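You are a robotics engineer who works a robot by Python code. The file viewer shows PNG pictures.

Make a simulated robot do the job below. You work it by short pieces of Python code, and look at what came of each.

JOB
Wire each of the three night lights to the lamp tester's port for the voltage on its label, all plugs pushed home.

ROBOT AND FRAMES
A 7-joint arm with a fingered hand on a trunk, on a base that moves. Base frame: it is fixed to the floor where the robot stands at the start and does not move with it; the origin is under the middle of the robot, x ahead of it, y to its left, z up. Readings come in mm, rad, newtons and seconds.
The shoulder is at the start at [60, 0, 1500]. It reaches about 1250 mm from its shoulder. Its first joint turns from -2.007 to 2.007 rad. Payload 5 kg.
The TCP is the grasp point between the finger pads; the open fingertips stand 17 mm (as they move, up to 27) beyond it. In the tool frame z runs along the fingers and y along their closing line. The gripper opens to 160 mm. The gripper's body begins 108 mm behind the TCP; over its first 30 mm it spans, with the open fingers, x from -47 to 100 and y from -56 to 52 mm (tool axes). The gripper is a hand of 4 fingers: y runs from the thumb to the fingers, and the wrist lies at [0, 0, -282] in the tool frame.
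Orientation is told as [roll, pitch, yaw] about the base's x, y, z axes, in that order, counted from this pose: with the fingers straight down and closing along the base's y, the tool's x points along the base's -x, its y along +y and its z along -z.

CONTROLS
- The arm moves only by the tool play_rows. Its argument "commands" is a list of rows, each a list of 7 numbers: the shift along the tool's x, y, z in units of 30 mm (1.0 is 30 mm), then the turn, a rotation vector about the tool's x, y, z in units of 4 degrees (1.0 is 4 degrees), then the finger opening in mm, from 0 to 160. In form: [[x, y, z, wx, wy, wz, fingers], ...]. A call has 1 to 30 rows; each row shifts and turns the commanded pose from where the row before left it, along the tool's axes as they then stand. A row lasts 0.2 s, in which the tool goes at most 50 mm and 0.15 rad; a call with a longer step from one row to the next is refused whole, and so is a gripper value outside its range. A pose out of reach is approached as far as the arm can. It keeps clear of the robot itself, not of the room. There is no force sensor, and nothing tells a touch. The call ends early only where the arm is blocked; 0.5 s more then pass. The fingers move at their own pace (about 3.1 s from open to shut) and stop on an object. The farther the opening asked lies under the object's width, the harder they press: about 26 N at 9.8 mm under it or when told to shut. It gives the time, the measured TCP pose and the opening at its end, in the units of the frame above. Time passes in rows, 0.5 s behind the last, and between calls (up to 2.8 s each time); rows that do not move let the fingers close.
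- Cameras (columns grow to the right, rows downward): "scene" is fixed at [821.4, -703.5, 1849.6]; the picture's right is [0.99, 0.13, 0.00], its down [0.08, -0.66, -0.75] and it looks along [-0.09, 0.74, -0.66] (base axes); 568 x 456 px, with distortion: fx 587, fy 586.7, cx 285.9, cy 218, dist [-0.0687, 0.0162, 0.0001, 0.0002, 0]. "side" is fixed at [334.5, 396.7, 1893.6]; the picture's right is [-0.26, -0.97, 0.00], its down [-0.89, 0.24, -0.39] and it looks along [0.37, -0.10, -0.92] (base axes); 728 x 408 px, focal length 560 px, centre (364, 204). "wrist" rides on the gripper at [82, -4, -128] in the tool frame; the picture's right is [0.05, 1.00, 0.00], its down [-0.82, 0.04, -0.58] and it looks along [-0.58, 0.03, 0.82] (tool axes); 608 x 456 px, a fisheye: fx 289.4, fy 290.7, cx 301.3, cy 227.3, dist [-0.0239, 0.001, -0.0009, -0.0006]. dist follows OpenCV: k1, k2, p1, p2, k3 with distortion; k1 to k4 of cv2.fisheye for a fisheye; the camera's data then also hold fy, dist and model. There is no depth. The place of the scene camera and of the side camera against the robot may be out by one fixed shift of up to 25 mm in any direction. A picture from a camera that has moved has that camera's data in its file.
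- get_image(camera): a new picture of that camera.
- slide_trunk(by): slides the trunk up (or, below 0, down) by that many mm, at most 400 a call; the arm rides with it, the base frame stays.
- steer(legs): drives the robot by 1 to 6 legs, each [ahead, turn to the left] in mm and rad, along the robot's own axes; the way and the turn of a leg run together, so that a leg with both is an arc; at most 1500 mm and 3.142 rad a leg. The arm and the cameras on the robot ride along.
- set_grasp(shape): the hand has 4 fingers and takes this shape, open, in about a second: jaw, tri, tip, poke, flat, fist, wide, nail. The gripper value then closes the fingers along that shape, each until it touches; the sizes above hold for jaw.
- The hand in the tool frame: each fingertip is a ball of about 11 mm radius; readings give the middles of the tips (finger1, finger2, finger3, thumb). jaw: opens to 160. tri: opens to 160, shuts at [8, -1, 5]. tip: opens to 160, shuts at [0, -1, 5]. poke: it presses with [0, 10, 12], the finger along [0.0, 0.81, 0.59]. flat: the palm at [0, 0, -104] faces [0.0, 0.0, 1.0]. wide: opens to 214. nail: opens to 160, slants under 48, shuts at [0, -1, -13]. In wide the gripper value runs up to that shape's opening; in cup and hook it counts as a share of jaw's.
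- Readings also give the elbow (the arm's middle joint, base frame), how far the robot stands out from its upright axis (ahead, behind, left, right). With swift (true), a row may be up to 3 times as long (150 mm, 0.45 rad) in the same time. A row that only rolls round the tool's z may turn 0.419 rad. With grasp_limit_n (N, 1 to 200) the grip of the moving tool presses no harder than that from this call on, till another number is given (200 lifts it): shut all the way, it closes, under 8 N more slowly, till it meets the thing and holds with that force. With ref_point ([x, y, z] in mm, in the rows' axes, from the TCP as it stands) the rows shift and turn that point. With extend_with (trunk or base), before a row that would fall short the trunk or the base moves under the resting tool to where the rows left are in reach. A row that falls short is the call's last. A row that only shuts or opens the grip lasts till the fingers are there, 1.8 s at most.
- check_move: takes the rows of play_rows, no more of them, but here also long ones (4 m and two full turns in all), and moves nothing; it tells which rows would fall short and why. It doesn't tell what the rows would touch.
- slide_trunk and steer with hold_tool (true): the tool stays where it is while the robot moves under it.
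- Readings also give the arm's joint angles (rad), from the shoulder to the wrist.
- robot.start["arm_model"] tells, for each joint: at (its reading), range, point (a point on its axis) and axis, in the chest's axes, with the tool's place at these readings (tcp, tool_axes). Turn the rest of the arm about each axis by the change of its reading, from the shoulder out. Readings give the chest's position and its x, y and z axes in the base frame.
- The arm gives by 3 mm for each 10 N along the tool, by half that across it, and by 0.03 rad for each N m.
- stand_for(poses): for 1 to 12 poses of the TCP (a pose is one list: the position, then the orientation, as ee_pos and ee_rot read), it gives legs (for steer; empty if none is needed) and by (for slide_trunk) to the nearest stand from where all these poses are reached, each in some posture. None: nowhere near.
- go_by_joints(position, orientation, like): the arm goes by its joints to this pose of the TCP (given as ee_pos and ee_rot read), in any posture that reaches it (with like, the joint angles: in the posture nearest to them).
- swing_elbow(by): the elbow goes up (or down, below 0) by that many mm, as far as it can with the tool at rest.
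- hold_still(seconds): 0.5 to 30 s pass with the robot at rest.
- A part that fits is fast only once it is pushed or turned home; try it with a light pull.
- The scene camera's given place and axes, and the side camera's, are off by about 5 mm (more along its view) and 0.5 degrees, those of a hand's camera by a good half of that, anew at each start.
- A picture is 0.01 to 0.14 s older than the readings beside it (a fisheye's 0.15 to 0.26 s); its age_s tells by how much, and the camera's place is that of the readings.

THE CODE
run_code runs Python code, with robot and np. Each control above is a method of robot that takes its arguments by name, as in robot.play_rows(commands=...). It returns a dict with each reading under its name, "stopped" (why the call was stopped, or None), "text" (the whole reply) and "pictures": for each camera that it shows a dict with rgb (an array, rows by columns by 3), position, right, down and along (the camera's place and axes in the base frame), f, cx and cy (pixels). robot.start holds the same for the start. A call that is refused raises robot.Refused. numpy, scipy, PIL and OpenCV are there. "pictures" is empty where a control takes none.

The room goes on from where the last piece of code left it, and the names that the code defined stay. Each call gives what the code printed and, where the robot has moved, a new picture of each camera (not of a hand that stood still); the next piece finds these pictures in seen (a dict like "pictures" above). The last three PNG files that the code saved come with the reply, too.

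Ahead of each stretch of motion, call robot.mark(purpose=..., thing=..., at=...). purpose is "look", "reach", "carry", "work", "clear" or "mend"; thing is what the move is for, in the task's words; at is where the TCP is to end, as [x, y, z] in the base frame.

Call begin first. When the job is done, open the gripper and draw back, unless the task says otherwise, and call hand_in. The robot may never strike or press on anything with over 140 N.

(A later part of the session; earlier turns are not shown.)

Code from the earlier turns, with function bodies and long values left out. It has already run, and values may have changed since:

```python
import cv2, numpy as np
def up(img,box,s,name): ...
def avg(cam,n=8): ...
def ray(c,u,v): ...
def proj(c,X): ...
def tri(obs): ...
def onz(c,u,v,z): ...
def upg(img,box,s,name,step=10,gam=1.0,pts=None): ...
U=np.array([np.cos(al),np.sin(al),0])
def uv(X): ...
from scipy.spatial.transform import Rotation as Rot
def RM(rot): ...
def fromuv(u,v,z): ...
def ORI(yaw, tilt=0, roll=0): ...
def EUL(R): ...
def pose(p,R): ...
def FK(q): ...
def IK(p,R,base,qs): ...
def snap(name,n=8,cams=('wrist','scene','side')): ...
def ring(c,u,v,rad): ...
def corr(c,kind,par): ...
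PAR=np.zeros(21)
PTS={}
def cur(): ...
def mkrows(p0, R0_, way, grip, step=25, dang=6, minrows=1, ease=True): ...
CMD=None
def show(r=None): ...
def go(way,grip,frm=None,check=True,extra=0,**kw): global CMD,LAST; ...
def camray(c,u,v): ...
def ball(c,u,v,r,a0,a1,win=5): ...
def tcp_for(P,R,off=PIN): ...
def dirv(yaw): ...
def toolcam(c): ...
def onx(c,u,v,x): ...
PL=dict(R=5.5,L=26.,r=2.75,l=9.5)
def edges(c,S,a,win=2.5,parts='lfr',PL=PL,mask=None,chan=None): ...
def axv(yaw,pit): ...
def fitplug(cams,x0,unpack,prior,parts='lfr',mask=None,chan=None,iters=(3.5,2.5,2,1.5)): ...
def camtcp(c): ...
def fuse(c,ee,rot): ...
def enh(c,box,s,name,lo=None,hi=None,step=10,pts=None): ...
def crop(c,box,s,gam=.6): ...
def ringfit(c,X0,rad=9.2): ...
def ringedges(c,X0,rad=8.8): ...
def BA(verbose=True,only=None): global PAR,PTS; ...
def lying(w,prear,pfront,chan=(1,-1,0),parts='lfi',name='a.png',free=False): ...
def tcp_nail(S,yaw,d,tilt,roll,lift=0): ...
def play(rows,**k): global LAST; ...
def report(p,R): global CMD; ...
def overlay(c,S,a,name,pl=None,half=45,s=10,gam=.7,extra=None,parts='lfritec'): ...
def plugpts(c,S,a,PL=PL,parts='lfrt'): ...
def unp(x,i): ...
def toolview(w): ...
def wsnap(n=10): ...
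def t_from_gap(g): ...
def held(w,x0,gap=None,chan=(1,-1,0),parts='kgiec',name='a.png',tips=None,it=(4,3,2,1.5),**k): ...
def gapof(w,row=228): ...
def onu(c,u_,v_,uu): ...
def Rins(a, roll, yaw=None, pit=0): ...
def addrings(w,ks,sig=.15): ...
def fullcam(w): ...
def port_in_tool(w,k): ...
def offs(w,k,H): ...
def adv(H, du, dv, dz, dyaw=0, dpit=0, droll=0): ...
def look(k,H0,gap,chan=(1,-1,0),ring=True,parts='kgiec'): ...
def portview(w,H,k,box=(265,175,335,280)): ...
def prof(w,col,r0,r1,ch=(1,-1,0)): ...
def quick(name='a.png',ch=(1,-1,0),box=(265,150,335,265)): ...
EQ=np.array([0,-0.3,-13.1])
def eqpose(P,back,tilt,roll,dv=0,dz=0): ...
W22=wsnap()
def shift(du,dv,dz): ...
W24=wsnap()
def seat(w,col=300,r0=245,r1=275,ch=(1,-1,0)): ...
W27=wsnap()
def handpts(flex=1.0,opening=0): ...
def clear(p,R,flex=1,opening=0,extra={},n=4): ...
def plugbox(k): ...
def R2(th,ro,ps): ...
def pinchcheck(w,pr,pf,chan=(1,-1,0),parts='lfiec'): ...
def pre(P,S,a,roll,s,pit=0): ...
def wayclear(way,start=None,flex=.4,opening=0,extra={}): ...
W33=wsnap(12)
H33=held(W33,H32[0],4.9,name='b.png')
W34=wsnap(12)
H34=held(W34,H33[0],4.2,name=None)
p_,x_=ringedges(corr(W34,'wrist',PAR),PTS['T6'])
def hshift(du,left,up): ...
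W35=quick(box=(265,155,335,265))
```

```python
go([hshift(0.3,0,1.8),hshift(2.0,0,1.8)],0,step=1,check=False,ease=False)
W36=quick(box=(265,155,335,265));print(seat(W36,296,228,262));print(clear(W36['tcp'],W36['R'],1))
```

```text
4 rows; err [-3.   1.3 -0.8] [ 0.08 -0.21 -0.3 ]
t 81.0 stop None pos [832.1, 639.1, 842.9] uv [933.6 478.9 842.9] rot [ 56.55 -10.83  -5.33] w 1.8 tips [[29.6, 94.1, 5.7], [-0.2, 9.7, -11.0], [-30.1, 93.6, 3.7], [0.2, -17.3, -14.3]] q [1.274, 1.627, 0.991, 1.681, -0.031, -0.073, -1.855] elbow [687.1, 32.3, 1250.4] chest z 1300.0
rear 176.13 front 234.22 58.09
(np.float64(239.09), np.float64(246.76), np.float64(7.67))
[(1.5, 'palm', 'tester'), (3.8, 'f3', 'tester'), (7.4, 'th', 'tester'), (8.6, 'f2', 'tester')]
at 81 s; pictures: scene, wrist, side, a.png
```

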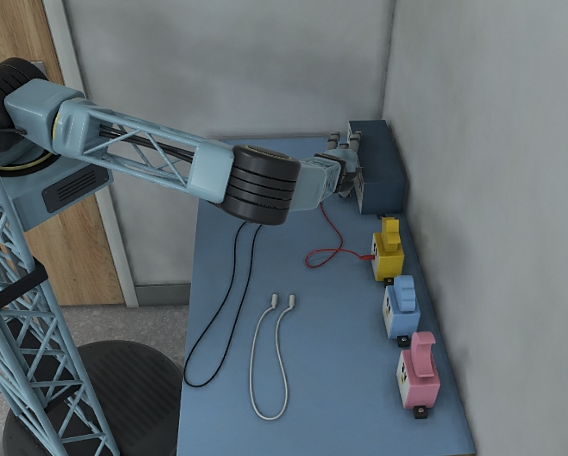

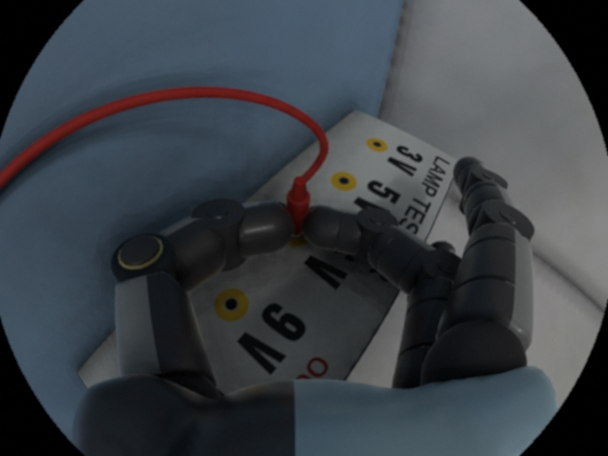

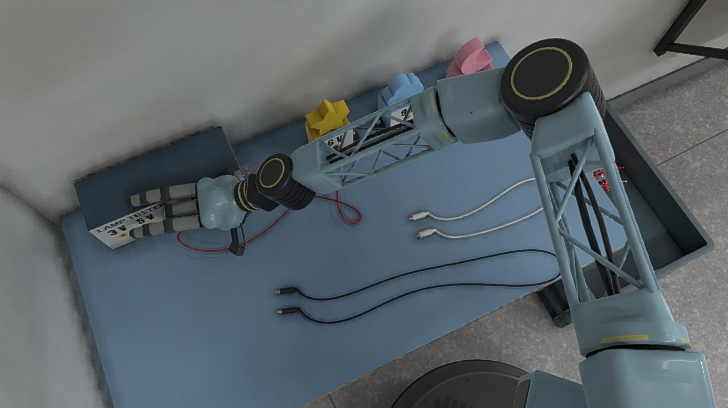

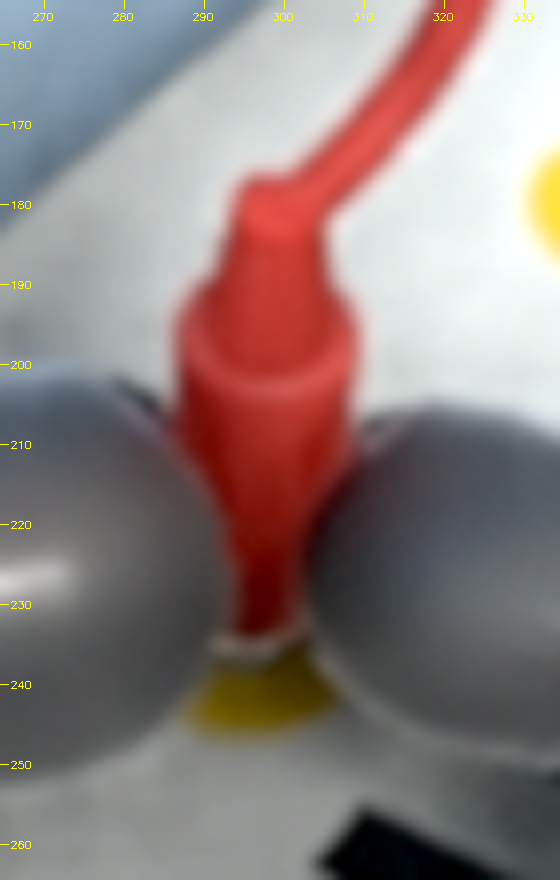

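```python
p1,R=hshift(-2.6,0,0);p2=p1-6*U
rows=mkrows(*CMD,[(p1,R)],0,minrows=2,ease=False)+mkrows(p1,R,[(p2,R)],0,step=2.5,ease=False)
play(rows,grasp_limit_n=2.5);report(p2,R)
W37=quick(box=(265,155,335,265));print(seat(W37,296,232,262))
```

```text
err [-0.   1.5  0. ] [ 0.08 -0.21 -0.36]
t 82.5 stop None pos [826.6, 637.8, 843.7] uv [927.9 478.6 843.7] rot [ 56.55 -10.83  -5.39] w 1.7 tips [[30.5, 109.4, -3.4], [0.1, 10.8, -11.1], [-30.4, 110.3, -3.5], [0.2, -17.3, -14.3]] q [1.278, 1.627, 0.991, 1.696, -0.035, -0.087, -1.854] elbow [689.8, 31.0, 1245.8] chest z 1300.0
rear 181.85 front 239.03 57.18
(np.float64(244.36), np.float64(251.91), np.float64(7.55))
at 83 s; pictures: scene, wrist, side, a.png
```

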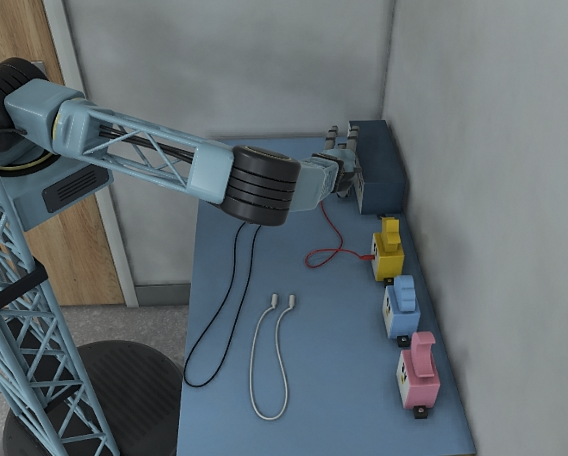

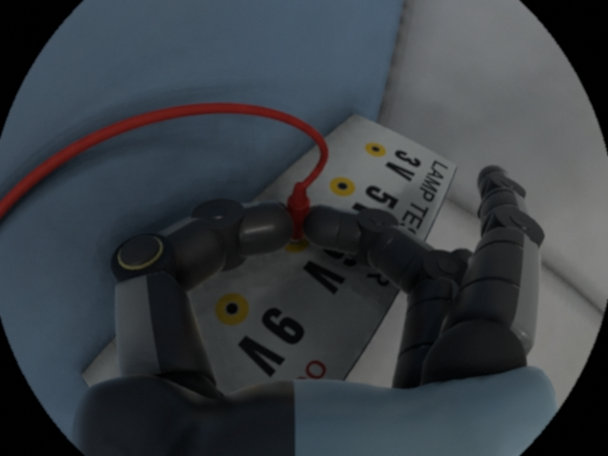

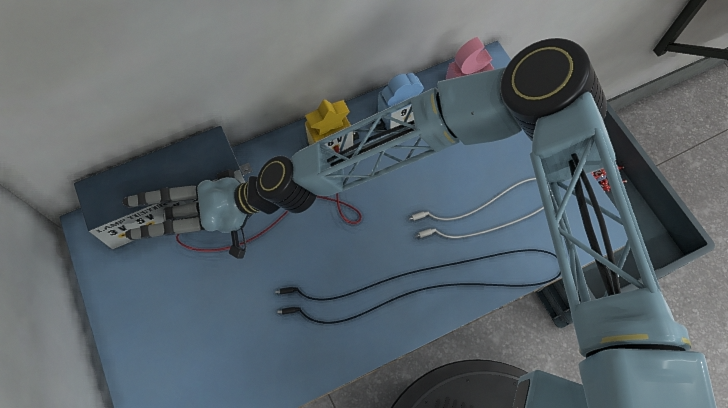

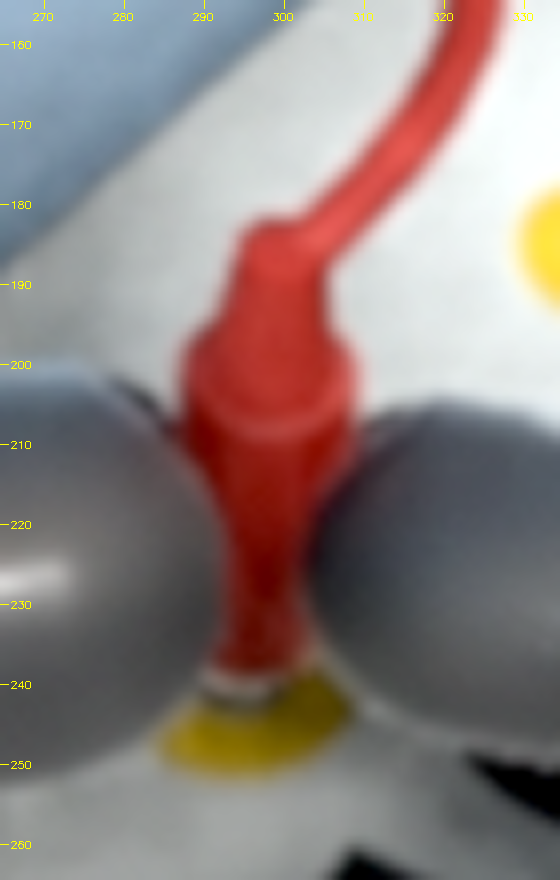

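```python
addrings(W37,['T9','T3','T5']);BA(only=['T6'])
def port_cmd(w,k):
    # the port as it lies relative to the commanded pose
    return CMD[0]+w['R']@port_in_tool(w,k)
Pc=port_cmd(W37,'T6');print(Pc-PTS['T6'])
p,R=eqpose(Pc,6.7+22.5,27,49);p=p+0.8*np.cross(U,R[:,1])
print(clear(p-(Pc-PTS['T6']),R,0,16),clear(p-(Pc-PTS['T6'])+6.7*U,R,1,5))
p0,Ra=CMD
rows=mkrows(p0,Ra,[(p0,Ra)],19,minrows=1,ease=False)+mkrows(p0,Ra,[(p,R)],19,step=3,dang=2.5)
play(rows);report(p,R)
W38=wsnap();enh(W38,(255,160,345,290),7,'a.png')
```

```text
T9 [231.46 308.5 ] [ 0.65 -0.04  8.87]
T3 [375.11 148.97] [ 1.67 -0.35  8.58]
T5 [341.93 185.95] [ 1.38 -0.25  8.75]
par [ 0.2   0.12 -2.96 -0.   -0.12  0.04] sd [0.31 0.31 0.44 0.07 0.06 0.06] cost 53.6 94
T6 [848.5 638.7 842.5] [949.6 475.5 842.5] [0.4 0.5 0.5]
[]
[-0.7281136  -2.16032398  0.22778434]
[(3.1, 'th', 'table'), (17.3, 'th', 'tester'), (18.2, 'f2', 'tester'), (25.8, 'palm', 'tester')] [(-6.8, 'f3', 'tester'), (6.6, 'th', 'table'), (10.6, 'th', 'tester'), (11.5, 'f2', 'tester')]
err [ 2.1  0.  -0.3] [0.1  0.18 0.2 ]
t 85.2 stop None pos [825.5, 640.6, 835.5] uv [927.3 481.5 835.5] rot [ 52.31 -17.13 -10.49] w 18.8 tips [[29.8, 123.4, -13.7], [0.4, 19.9, -12.2], [-30.6, 124.7, -16.0], [-0.4, -22.2, -13.5]] q [1.225, 1.588, 0.958, 1.778, 0.051, -0.349, -1.913] elbow [697.6, 54.6, 1266.3] chest z 1296.4
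at 85 s; pictures: scene, wrist, side, a.png
```

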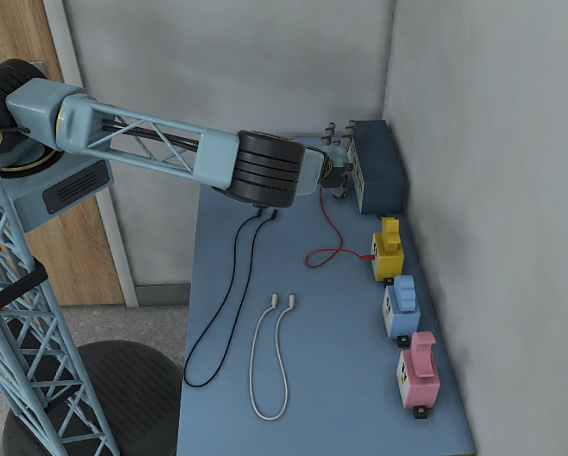

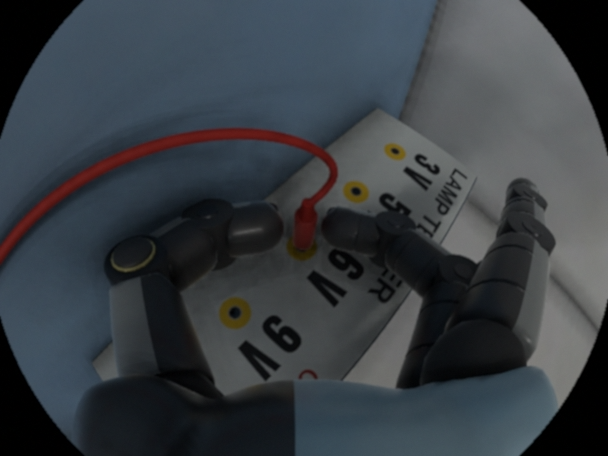

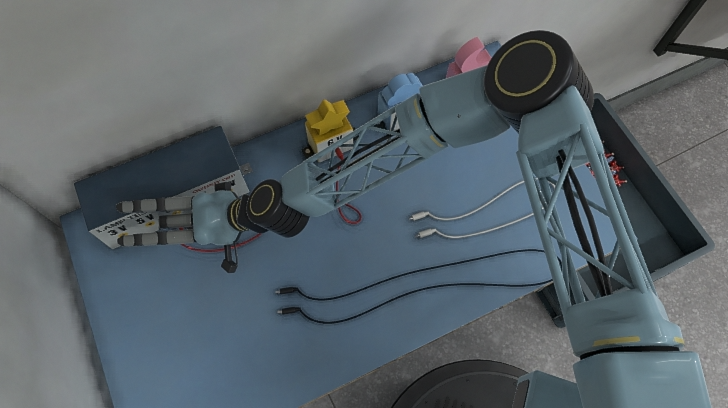

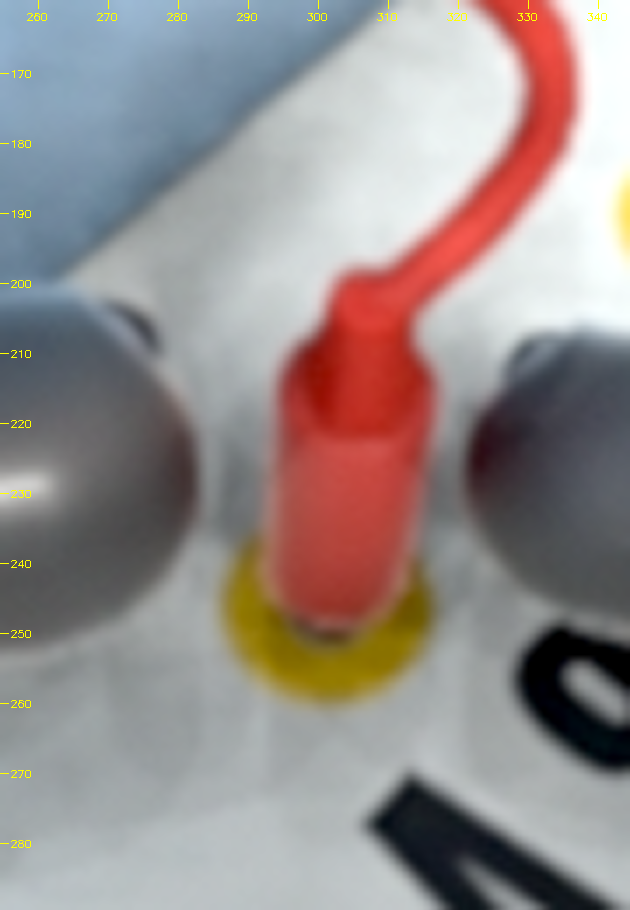

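```python
addrings(W38,['T9','T3','T5']);addrings(W38,['T6'],.3);BA(only=['T6'])
def axispos(w,k,e0=6.5,chan=(1,-1,0),parts='lfiec',name='b.png'):
    c=toolcam(w);P=port_in_tool(w,k);R=w['R'];u=R.T@U;l=np.array([0,1.,0]);l=l-(l@u)*u;l/=np.linalg.norm(l);up=np.cross(u,l)
    def un(x):
        a=u+l*np.radians(x[1])+up*np.radians(x[2]);a/=np.linalg.norm(a);return P-x[0]*a+l*x[3]+up*x[4],a,PL
    x,sd,ED,rms=fitplug([c],[e0,0,0,0,0],un,lambda x:[x[3]/.4,x[4]/.3],parts=parts,chan=chan,iters=(5,3.5,2.5,1.5));S,a,_=un(x)
    d=EQ-S;dd=-(d@a);o=d+dd*a
    print('e,yaw,pitch,offs',x.round(2),'sd',sd.round(2),'rms',round(rms,2),'| pads: back of shoulder',round(dd,1),'left',round(o@l,1),'up',round(o@up,1),'| from face',round((P-EQ)@u,1),'left',round((EQ-P)@l,1),'up',round((EQ-P)@up,1))
    if name: overlay(c,S,a,name,half=40,s=9,parts=parts)
    return x
axispos(W38,'T6')
for w in(W22,W24):
    addrings(w,['L9'])
BA(False);axispos(W22,'L6',4,name=None);axispos(W24,'L6',0,parts='fie',name=None)
```

```text
T9 [234.47 312.53] [0.94 0.48 8.82]
T3 [394.56 151.07] [-0.09 -0.65  8.54]
T5 [355.6  191.21] [ 0.56 -0.25  8.66]
T6 [301.38 245.88] [0.92 0.02 8.92]
par [ 0.02  0.21 -2.96  0.01 -0.1   0.09] sd [0.3  0.31 0.42 0.07 0.06 0.06] cost 63.7 98
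T6 [848.7 638.8 842.4] [949.8 475.6 842.4] [0.4 0.5 0.5]
[]
e,yaw,pitch,offs [ 4.88 -1.42  4.05  0.24 -1.32] sd [1.13 0.3  0.53 0.13 0.52] rms 1.16 | pads: back of shoulder 23.9 left -2.5 up 6.7 | from face 29.2 left -1.5 up 3.3
L9 [ 59.5  280.52] [1.97 0.31 8.62]
L9 [ 55.26 277.54] [0.1  0.66 8.63]
e,yaw,pitch,offs [5.37 2.02 2.18 0.7  0.05] sd [0.75 0.3  0.43 0.12 0.26] rms 1.23 | pads: back of shoulder 21.0 left 1.6 up -0.2 | from face 26.4 left 1.4 up -1.2
e,yaw,pitch,offs [ 2.49  1.04 -1.14 -0.48  0.79] sd [1.97 0.63 0.7  0.16 0.68] rms 1.06 | pads: back of shoulder 17.0 left -0.2 up -1.8 | from face 19.5 left -1.0 up -0.7
at 85 s; pictures: b.png
```

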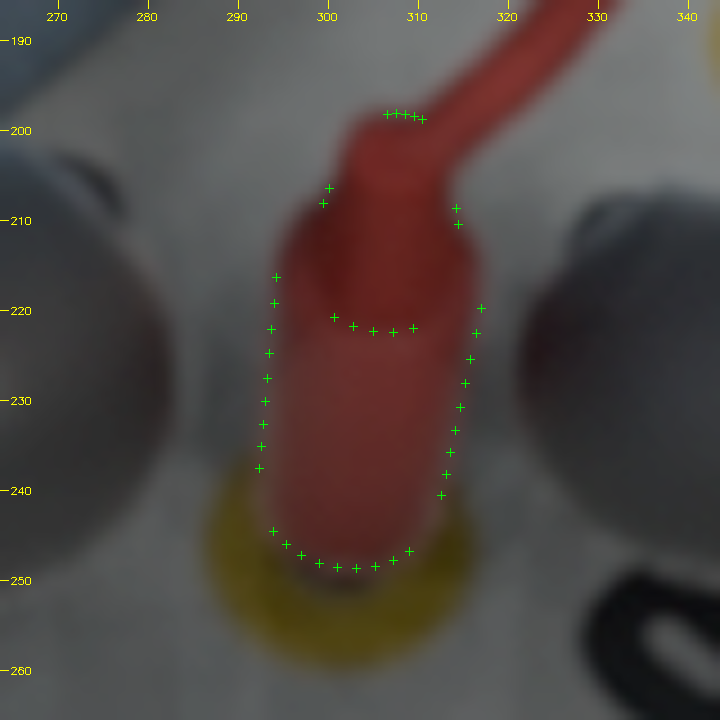

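```python
go([hshift(2.0,2.0,-4.0)],19,check=False,ease=False,minrows=2)
W39=wsnap();enh(W39,(255,160,345,290),7,'c.png')
play([[0,0,0,0,0,0,2.0]]*2,grasp_limit_n=200);show()
W40=wsnap();enh(W40,(255,160,345,290),7,'a.png');print(seat(W39),seat(W40))
```

```text
2 rows; err [ 1.   0.2 -0.7] [-0.32  0.03  0.08]
t 86.0 stop None pos [825.6, 645.4, 834.0] uv [928.3 486.2 834. ] rot [ 51.91 -17.36 -10.49] w 18.0 tips [[29.8, 123.4, -13.7], [0.4, 19.9, -12.2], [-30.6, 124.7, -16.0], [-0.2, -20.6, -13.5]] q [1.21, 1.581, 0.953, 1.77, 0.058, -0.351, -1.909] elbow [698.9, 62.6, 1265.0] chest z 1296.5
t 87.6 stop None pos [825.4, 646.3, 835.0] uv [928.3 487.1 835. ] rot [ 52.31 -17.13 -10.49] w 6.7 tips [[30.4, 104.9, -1.2], [-0.6, 13.6, -12.5], [-30.3, 107.6, -0.9], [0.1, -15.2, -14.3]] q [1.215, 1.592, 0.958, 1.766, 0.051, -0.347, -1.909] elbow [698.1, 58.9, 1263.1] chest z 1296.5
(np.float64(256.15), np.float64(264.89), np.float64(8.74)) (np.float64(259.8), np.float64(268.36), np.float64(8.56))
at 88 s; pictures: scene, wrist, side, c.png, a.png
```

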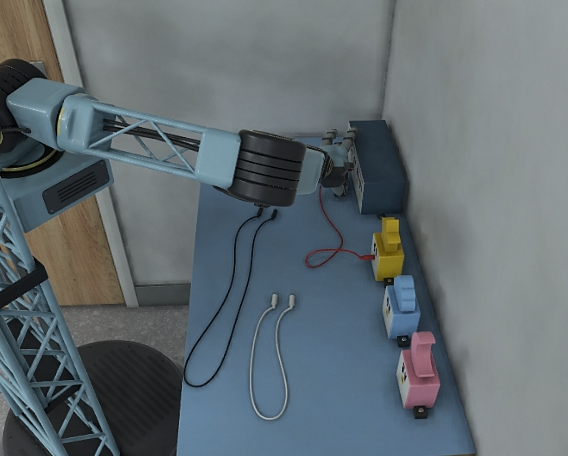

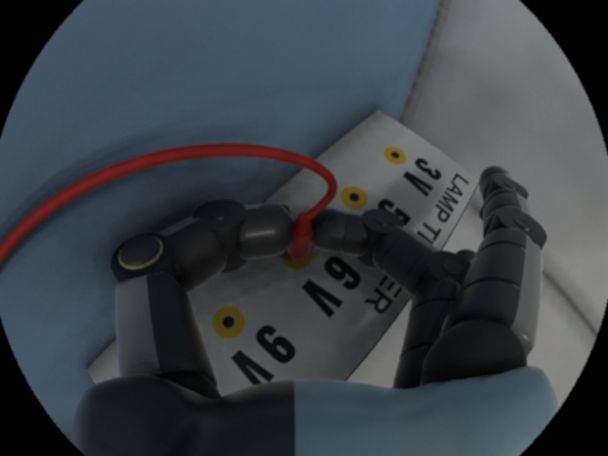

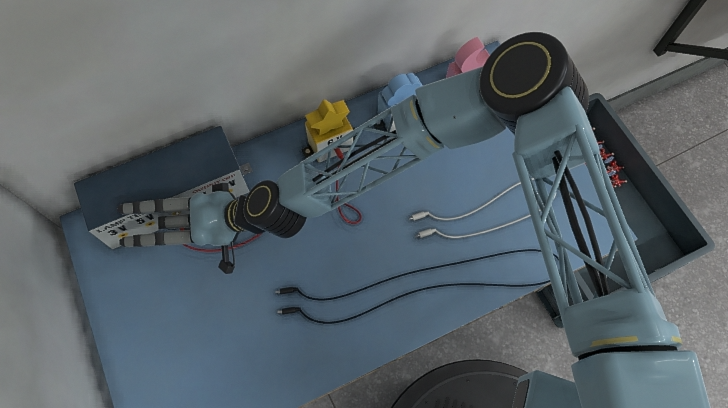

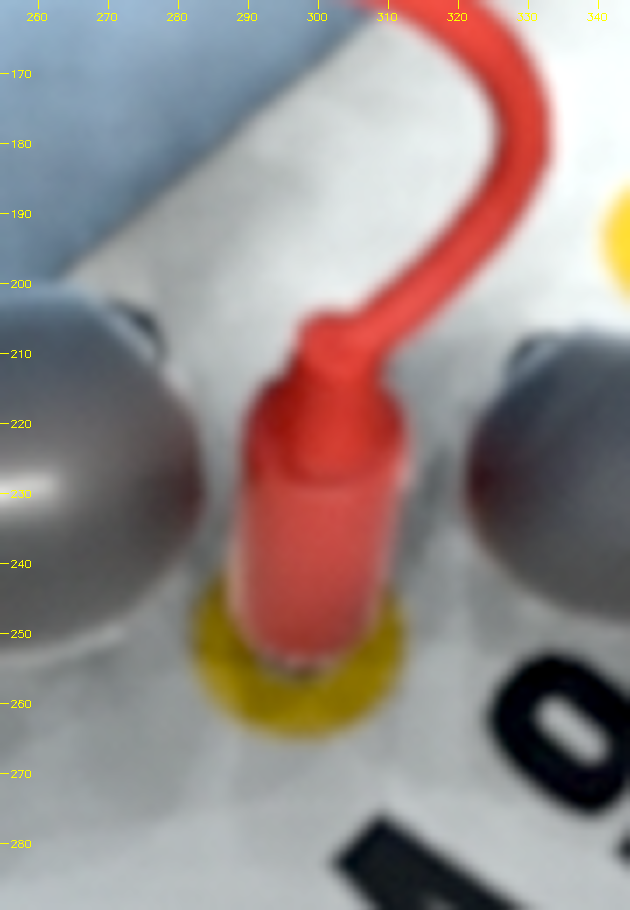

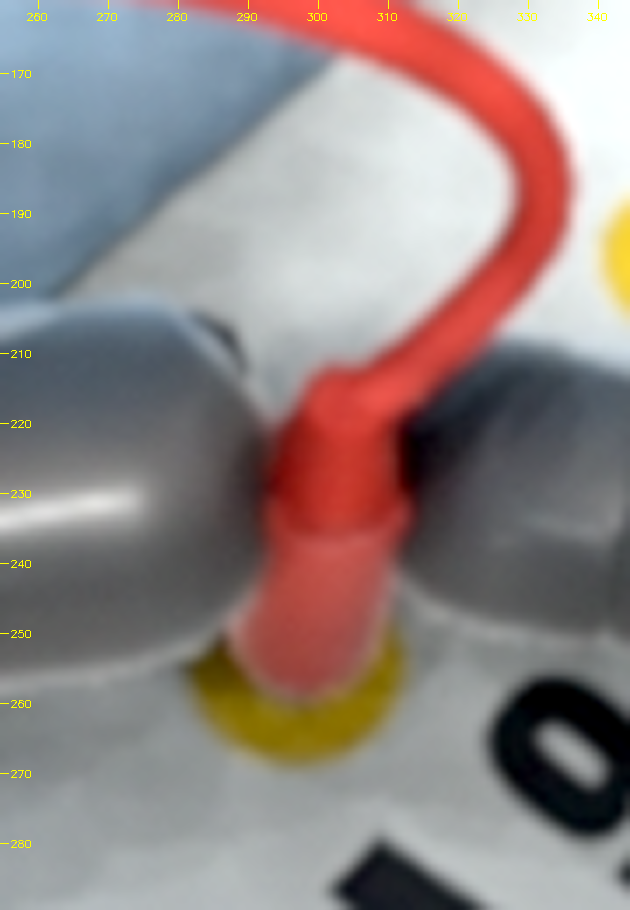

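```python
addrings(W40,['T9','T3','T5']);addrings(W40,['T6'],.3);BA(False)
x=axispos(W40,'T6',parts='fie')
```

```text
T9 [227.99 321.82] [-0.17  0.12  8.84]
T3 [394.69 154.97] [0.42 0.14 8.65]
T5 [353.71 197.03] [0.22 0.15 8.8 ]
T6 [296.82 254.05] [-0.02  0.05  8.97]
e,yaw,pitch,offs [ 8.72 -2.5  -1.43 -0.16  0.25] sd [1.22 0.64 0.48 0.23 0.37] rms 1.1 | pads: back of shoulder 18.1 left -0.2 up -3.8 | from face 26.9 left 0.9 up -2.8
at 88 s; pictures: b.png
```

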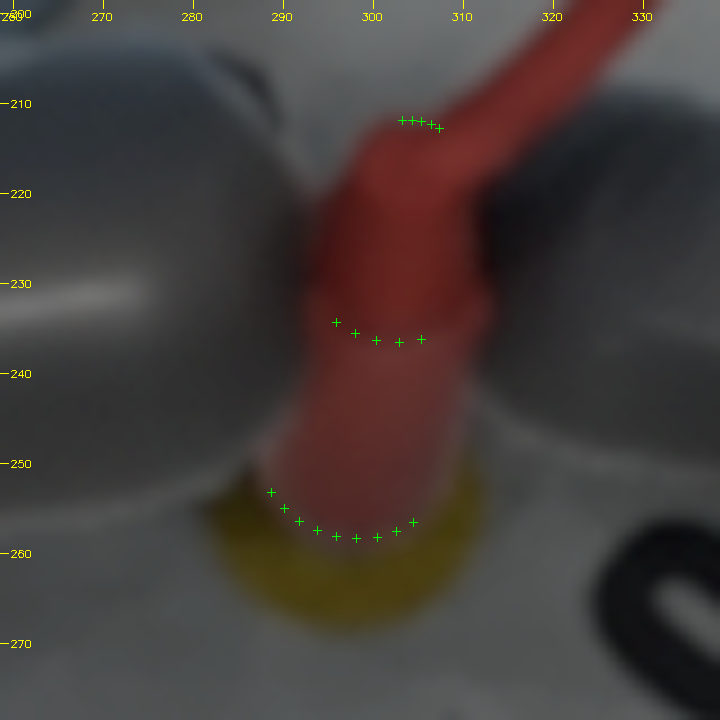

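```python
go([hshift(1.5,-1.0,-0.2),hshift(12.5,-1.0,-0.2)],2.0,step=2.2,check=False,ease=False)
W41=wsnap();enh(W41,(255,160,345,290),7,'a.png');print(seat(W41,298))
```

```text
6 rows; err [-5.5  1.  -0.7] [0.26 0.15 0.19]
t 89.3 stop None pos [831.5, 648.0, 833.1] uv [934.6 487.7 833.1] rot [ 52.48 -17.13 -10.54] w 7.2 tips [[30.1, 94.2, 4.2], [-0.6, 13.6, -12.5], [-30.0, 103.5, 1.3], [0.7, -14.6, -15.9]] q [1.211, 1.595, 0.96, 1.749, 0.044, -0.333, -1.904] elbow [699.8, 63.0, 1257.9] chest z 1296.5
(np.float64(260.18), np.float64(267.43), np.float64(7.26))
at 89 s; pictures: scene, wrist, side, a.png
```

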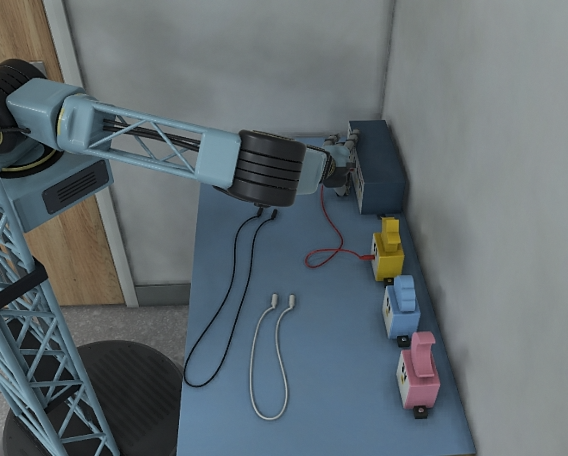

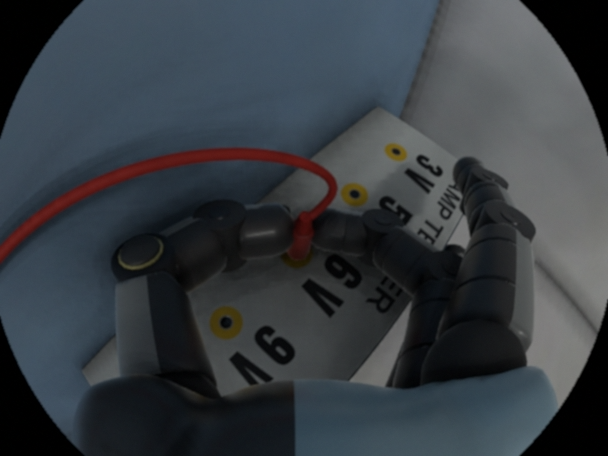

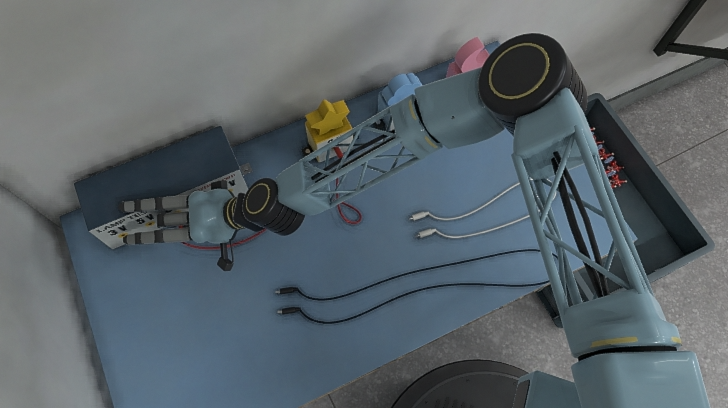

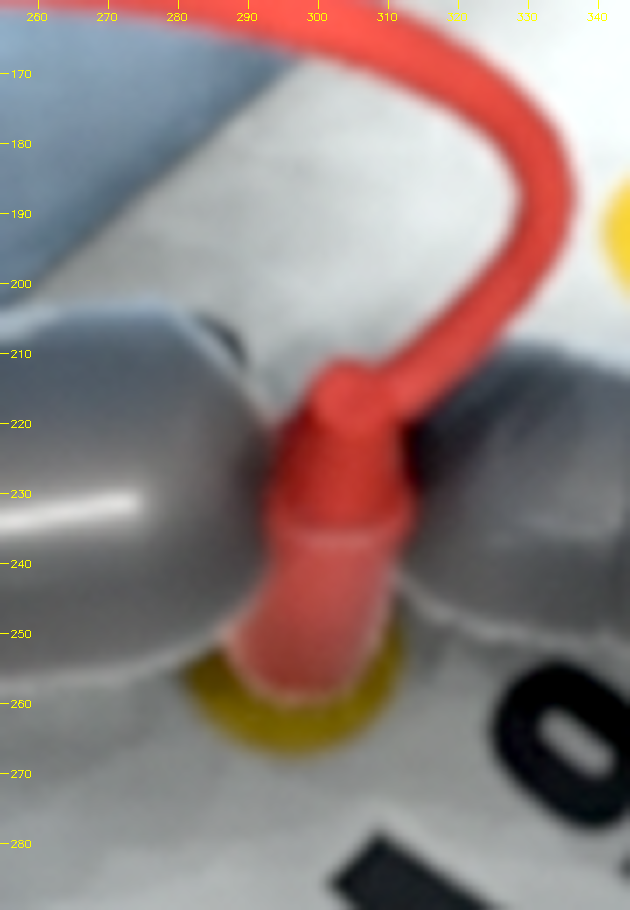

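```python
addrings(W41,['T9','T3','T5']);addrings(W41,['T6'],.4);BA(False)
x=axispos(W41,'T6',2,parts='fie')
c=fullcam(W41);pt=c['position']-W41['R']@toolcam(W41)['position']
print('f3 tip',uv(pt+W41['R']@np.array([-30,103.5,1.3])),'thumb knuckle',uv(pt+W41['R']@np.array([0,-63,-54])))
s=avg('side',4);upg(s['rgb'],(100,170,260,270),7,'a.png',gam=.6)
s=avg('scene',4);upg(s['rgb'],(300,110,380,210),10,'c.png',gam=.6)
```

```text
T9 [225.53 322.23] [-0.95  0.49  8.7 ]
T3 [395.53 151.57] [-3.34  0.45  8.51]
T5 [354.14 193.96] [-2.46  0.41  8.62]
T6 [296.05 252.06] [-1.66  0.23  9.02]
e,yaw,pitch,offs [ 3.28 -3.96  0.99 -0.03  0.01] sd [0.77 0.59 0.39 0.17 0.27] rms 0.62 | pads: back of shoulder 18.8 left -0.1 up -3.5 | from face 21.9 left 1.4 up -3.9
f3 tip [961.  546.2 920.2] thumb knuckle [909.5 410.4 817.3]
at 89 s; pictures: b.png, a.png, c.png
```

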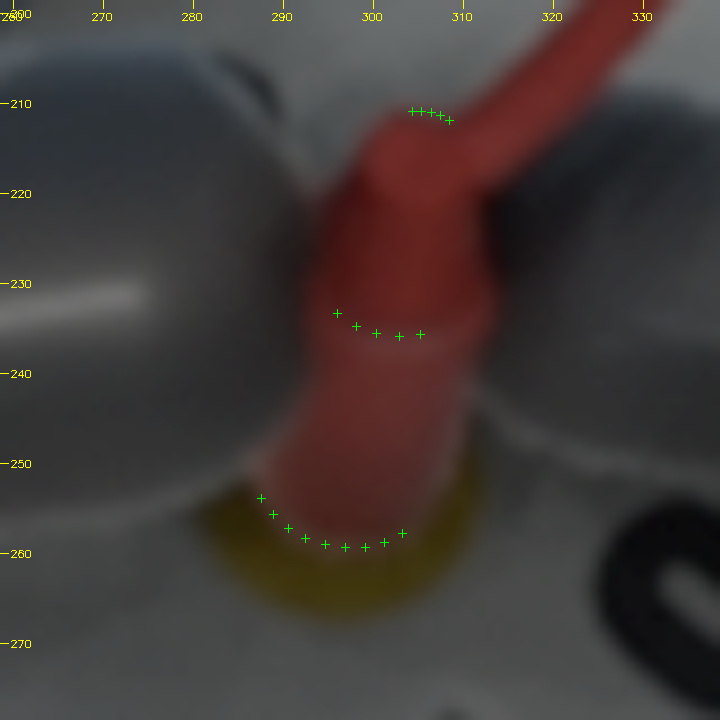

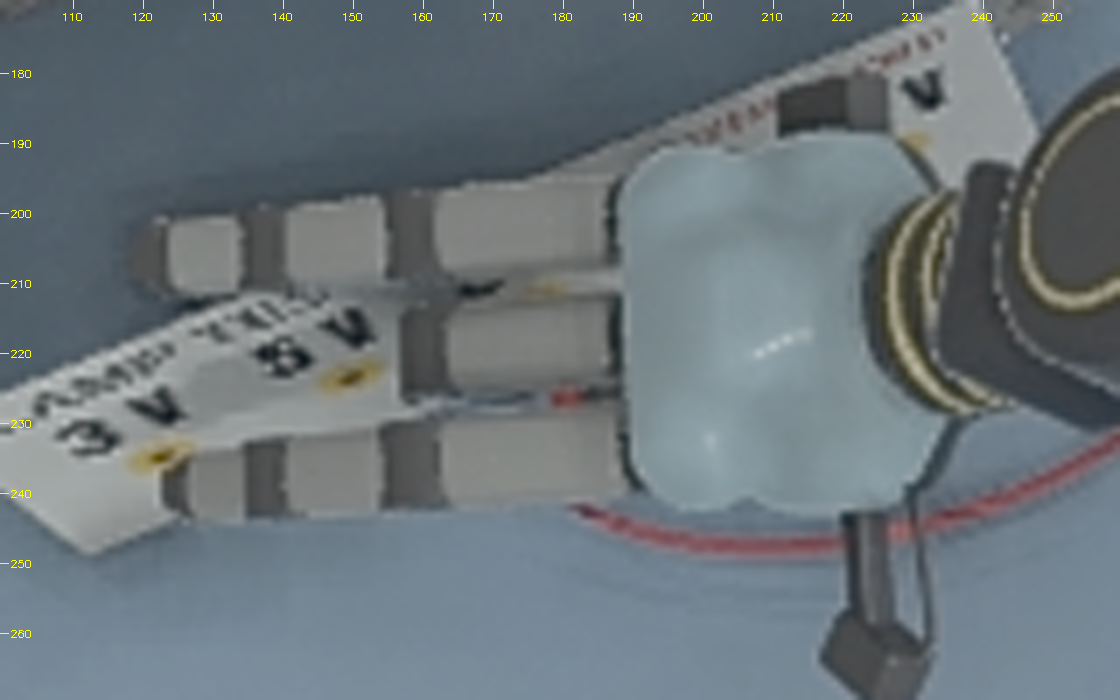

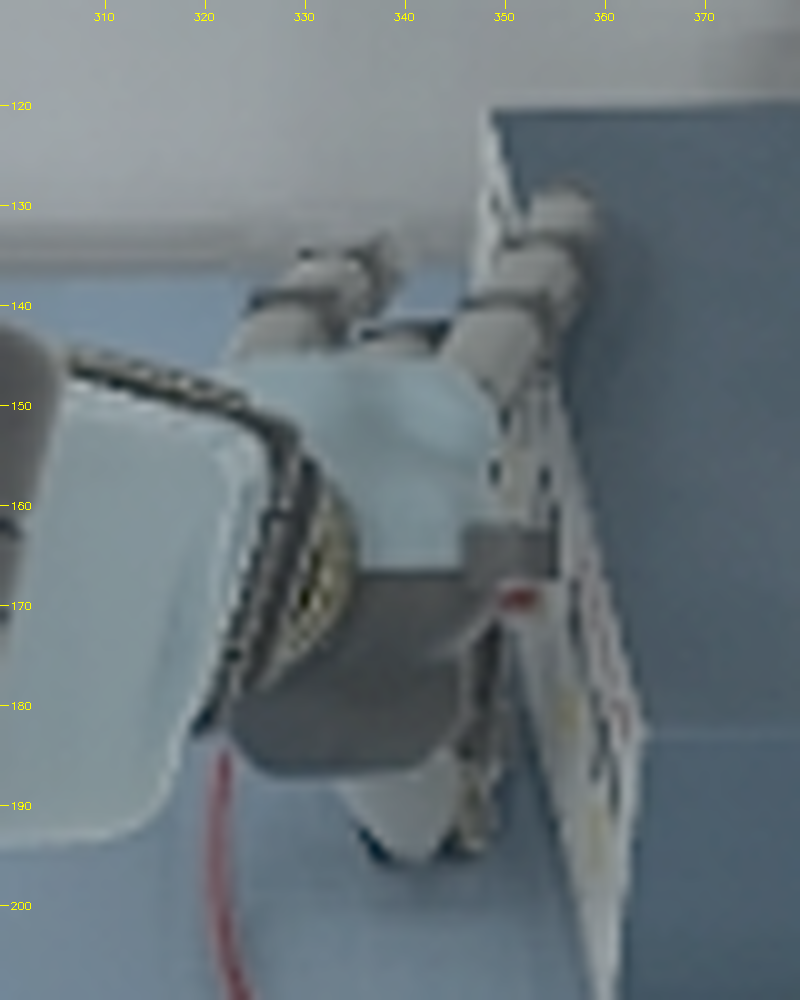

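```python
def hmove(du,left,up,roll=0,pt=EQ):
    p,R=hshift(du,left,up);c=p+R@pt;Rn=Rot.from_rotvec(U*np.radians(roll)).as_matrix()@R;return c-Rn@pt,Rn
go([hmove(0.5,-2.0,0.4,3),hmove(3.0,-2.0,0.4,3)],2.0,step=1.2,dang=1.5,check=False,ease=False)
W42=wsnap();enh(W42,(255,160,345,290),7,'a.png');print(seat(W42,299))
addrings(W42,['T9','T3','T5']);BA(False)
x=axispos(W42,'T6',1,parts='fie')
```

```text
5 rows; err [-7.7  1.9  1.3] [-0.91  0.14  0.01]
t 90.3 stop None pos [832.4, 648.2, 834.3] uv [935.5 487.8 834.3] rot [ 54.2  -16.27 -11.23] w 6.7 tips [[30.1, 94.2, 4.2], [-0.6, 13.6, -12.5], [-29.5, 101.8, 2.1], [0.7, -14.6, -15.9]] q [1.236, 1.627, 0.981, 1.742, 0.017, -0.318, -1.901] elbow [695.9, 50.4, 1246.0] chest z 1296.1
(np.float64(257.46), np.float64(262.67), np.float64(5.22))
T9 [228.94 320.6 ] [ 0.56 -0.56  8.82]
T3 [392.96 144.2 ] [ 0.11 -1.04  8.6 ]
T5 [353.64 187.37] [ 0.31 -0.82  8.7 ]
e,yaw,pitch,offs [ 0.97 -3.21 -2.72 -0.    0.18] sd [1.07 0.6  0.43 0.17 0.35] rms 1.14 | pads: back of shoulder 18.5 left -0.3 up -3.1 | from face 19.6 left 0.8 up -2.0
at 90 s; pictures: scene, wrist, side, a.png, b.png
```

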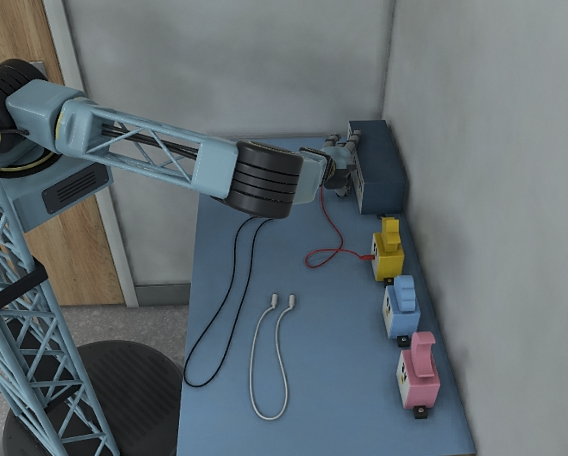

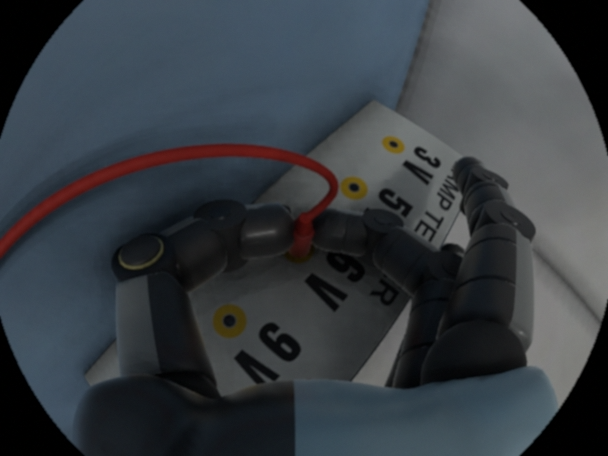

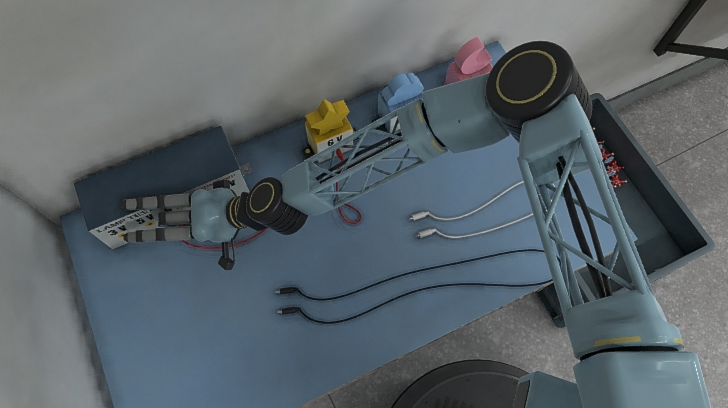

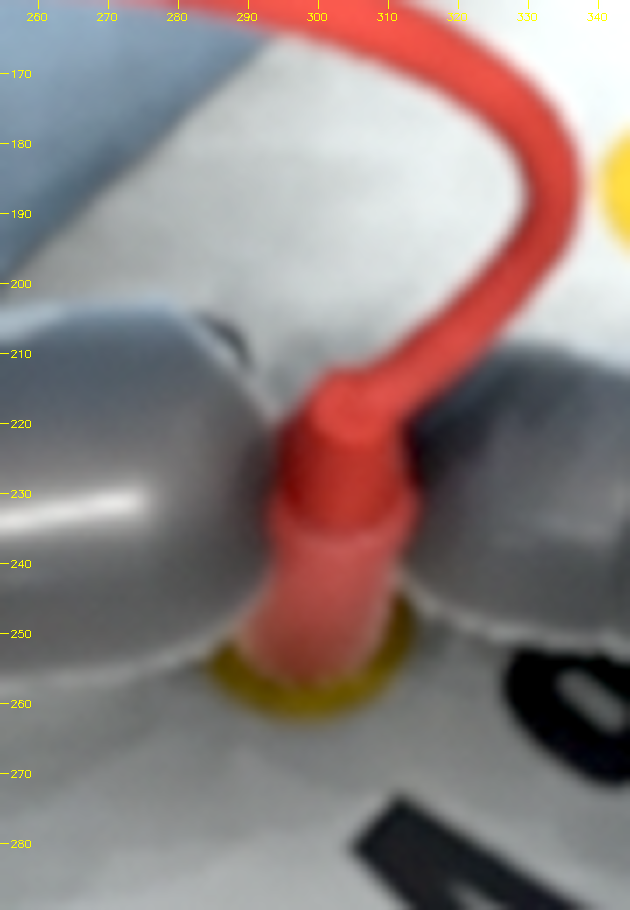

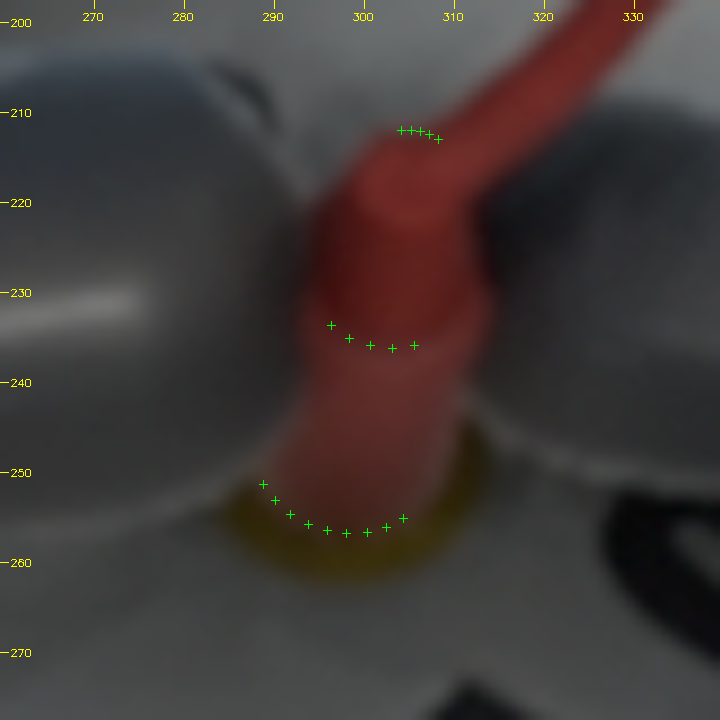

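```python
go([hmove(-8.8,0,-0.6,-1)],2.0,step=3,check=False,ease=False)
W43=wsnap();enh(W43,(255,160,345,290),7,'a.png');print(seat(W43,299))
```

```text
3 rows; err [1.3 1.2 1.9] [-0.33  0.23  0.06]
t 91.2 stop None pos [832.7, 646.2, 834.4] uv [935.4 485.7 834.4] rot [ 53.8  -16.44 -11.06] w 6.0 tips [[30.1, 94.2, 4.2], [0.2, 12.7, -12.3], [-29.5, 101.8, 2.1], [0.1, -15.2, -14.6]] q [1.23, 1.616, 0.974, 1.747, 0.019, -0.323, -1.897] elbow [692.3, 51.1, 1250.3] chest z 1298.3
(np.float64(257.49), np.float64(263.05), np.float64(5.56))
at 91 s; pictures: scene, wrist, side, a.png
```

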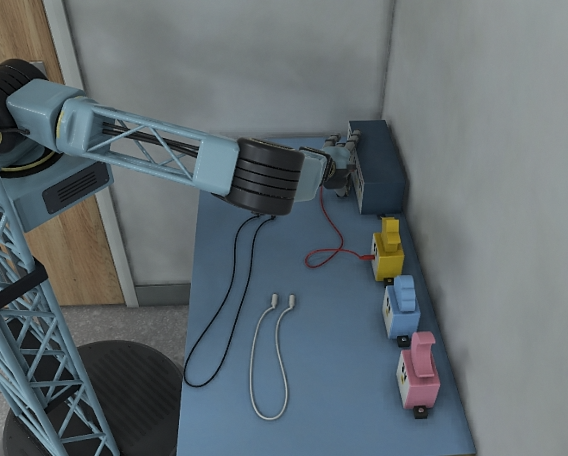

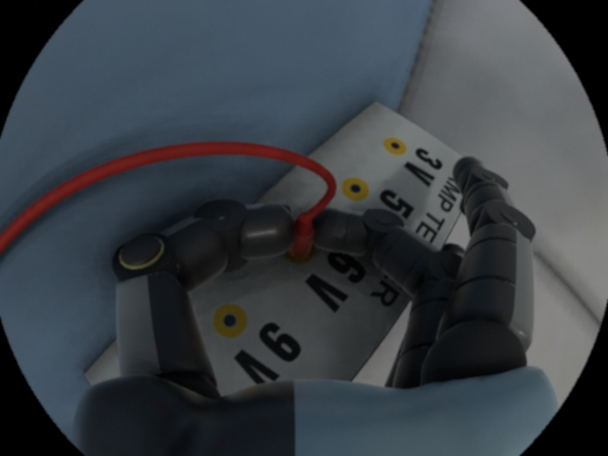

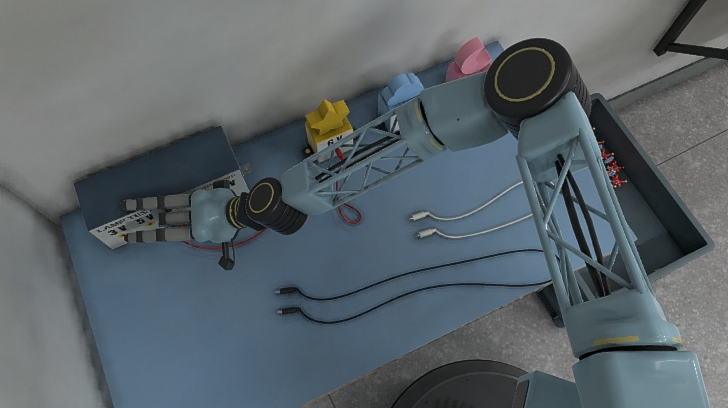

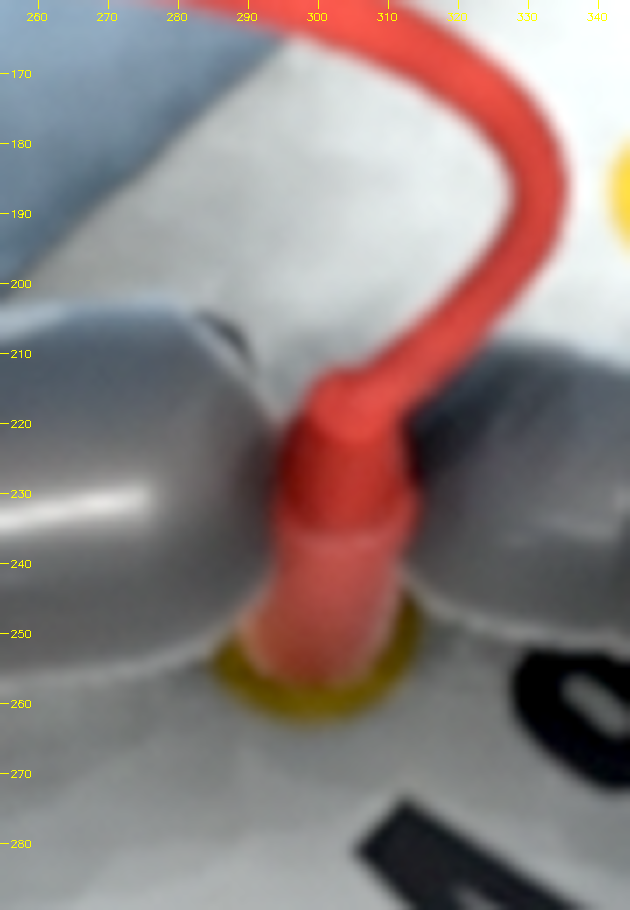

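```python
go([hmove(1.5,0.8,1.0,-2.5)],21,check=False,ease=False,minrows=2,extra=1)
W44=wsnap(16);enh(W44,(265,185,340,280),9,'a.png');print(seat(W44,299))
addrings(W44,['T9','T3','T5']);addrings(W44,['T6'],.3);BA(False)
x=axispos(W44,'T6',0.5)
addrings(W27,['L6'],.3);addrings(W27,['L9']);BA(False);x=axispos(W27,'L6',0,name='c.png')
```

```text
3 rows; err [0.8 0.9 1.6] [-0.14 -0.06 -0.29]
t 92.3 stop None pos [833.8, 645.6, 834.9] uv [936.4 484.9 834.9] rot [ 51.62 -17.59 -10.77] w 18.8 tips [[29.8, 108.0, -3.3], [-0.5, 21.1, -12.1], [-30.4, 112.8, -4.9], [-0.3, -21.8, -15.1]] q [1.201, 1.574, 0.946, 1.751, 0.054, -0.344, -1.89] elbow [700.4, 65.5, 1269.4] chest z 1298.5
(np.float64(255.17), np.float64(260.9), np.float64(5.73))
T9 [229.02 316.01] [1.11 1.64 8.84]
T3 [402.06 146.49] [1.36 1.47 8.64]
T5 [360.53 188.03] [1.23 1.52 8.78]
T6 [301.75 245.92] [1.1  1.58 8.98]
e,yaw,pitch,offs [-2.23  0.57 -0.2  -0.12 -0.95] sd [1.49 0.32 0.56 0.11 0.59] rms 1.44 | pads: back of shoulder 20.6 left -1.0 up -0.7 | from face 18.4 left -1.3 up -1.6
L6 [287.67 190.31] [-0.62 -0.55  8.99]
L9 [ 79.41 225.8 ] [-1.13 -0.53  8.64]
e,yaw,pitch,offs [-0.74  0.86 -1.96 -0.29 -0.75] sd [1.31 0.34 0.61 0.13 0.76] rms 0.94 | pads: back of shoulder 41.1 left 9.5 up 47.7 | from face 38.8 left 8.6 up 48.3
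at 92 s; pictures: scene, wrist, side, a.png, b.png, c.png
```

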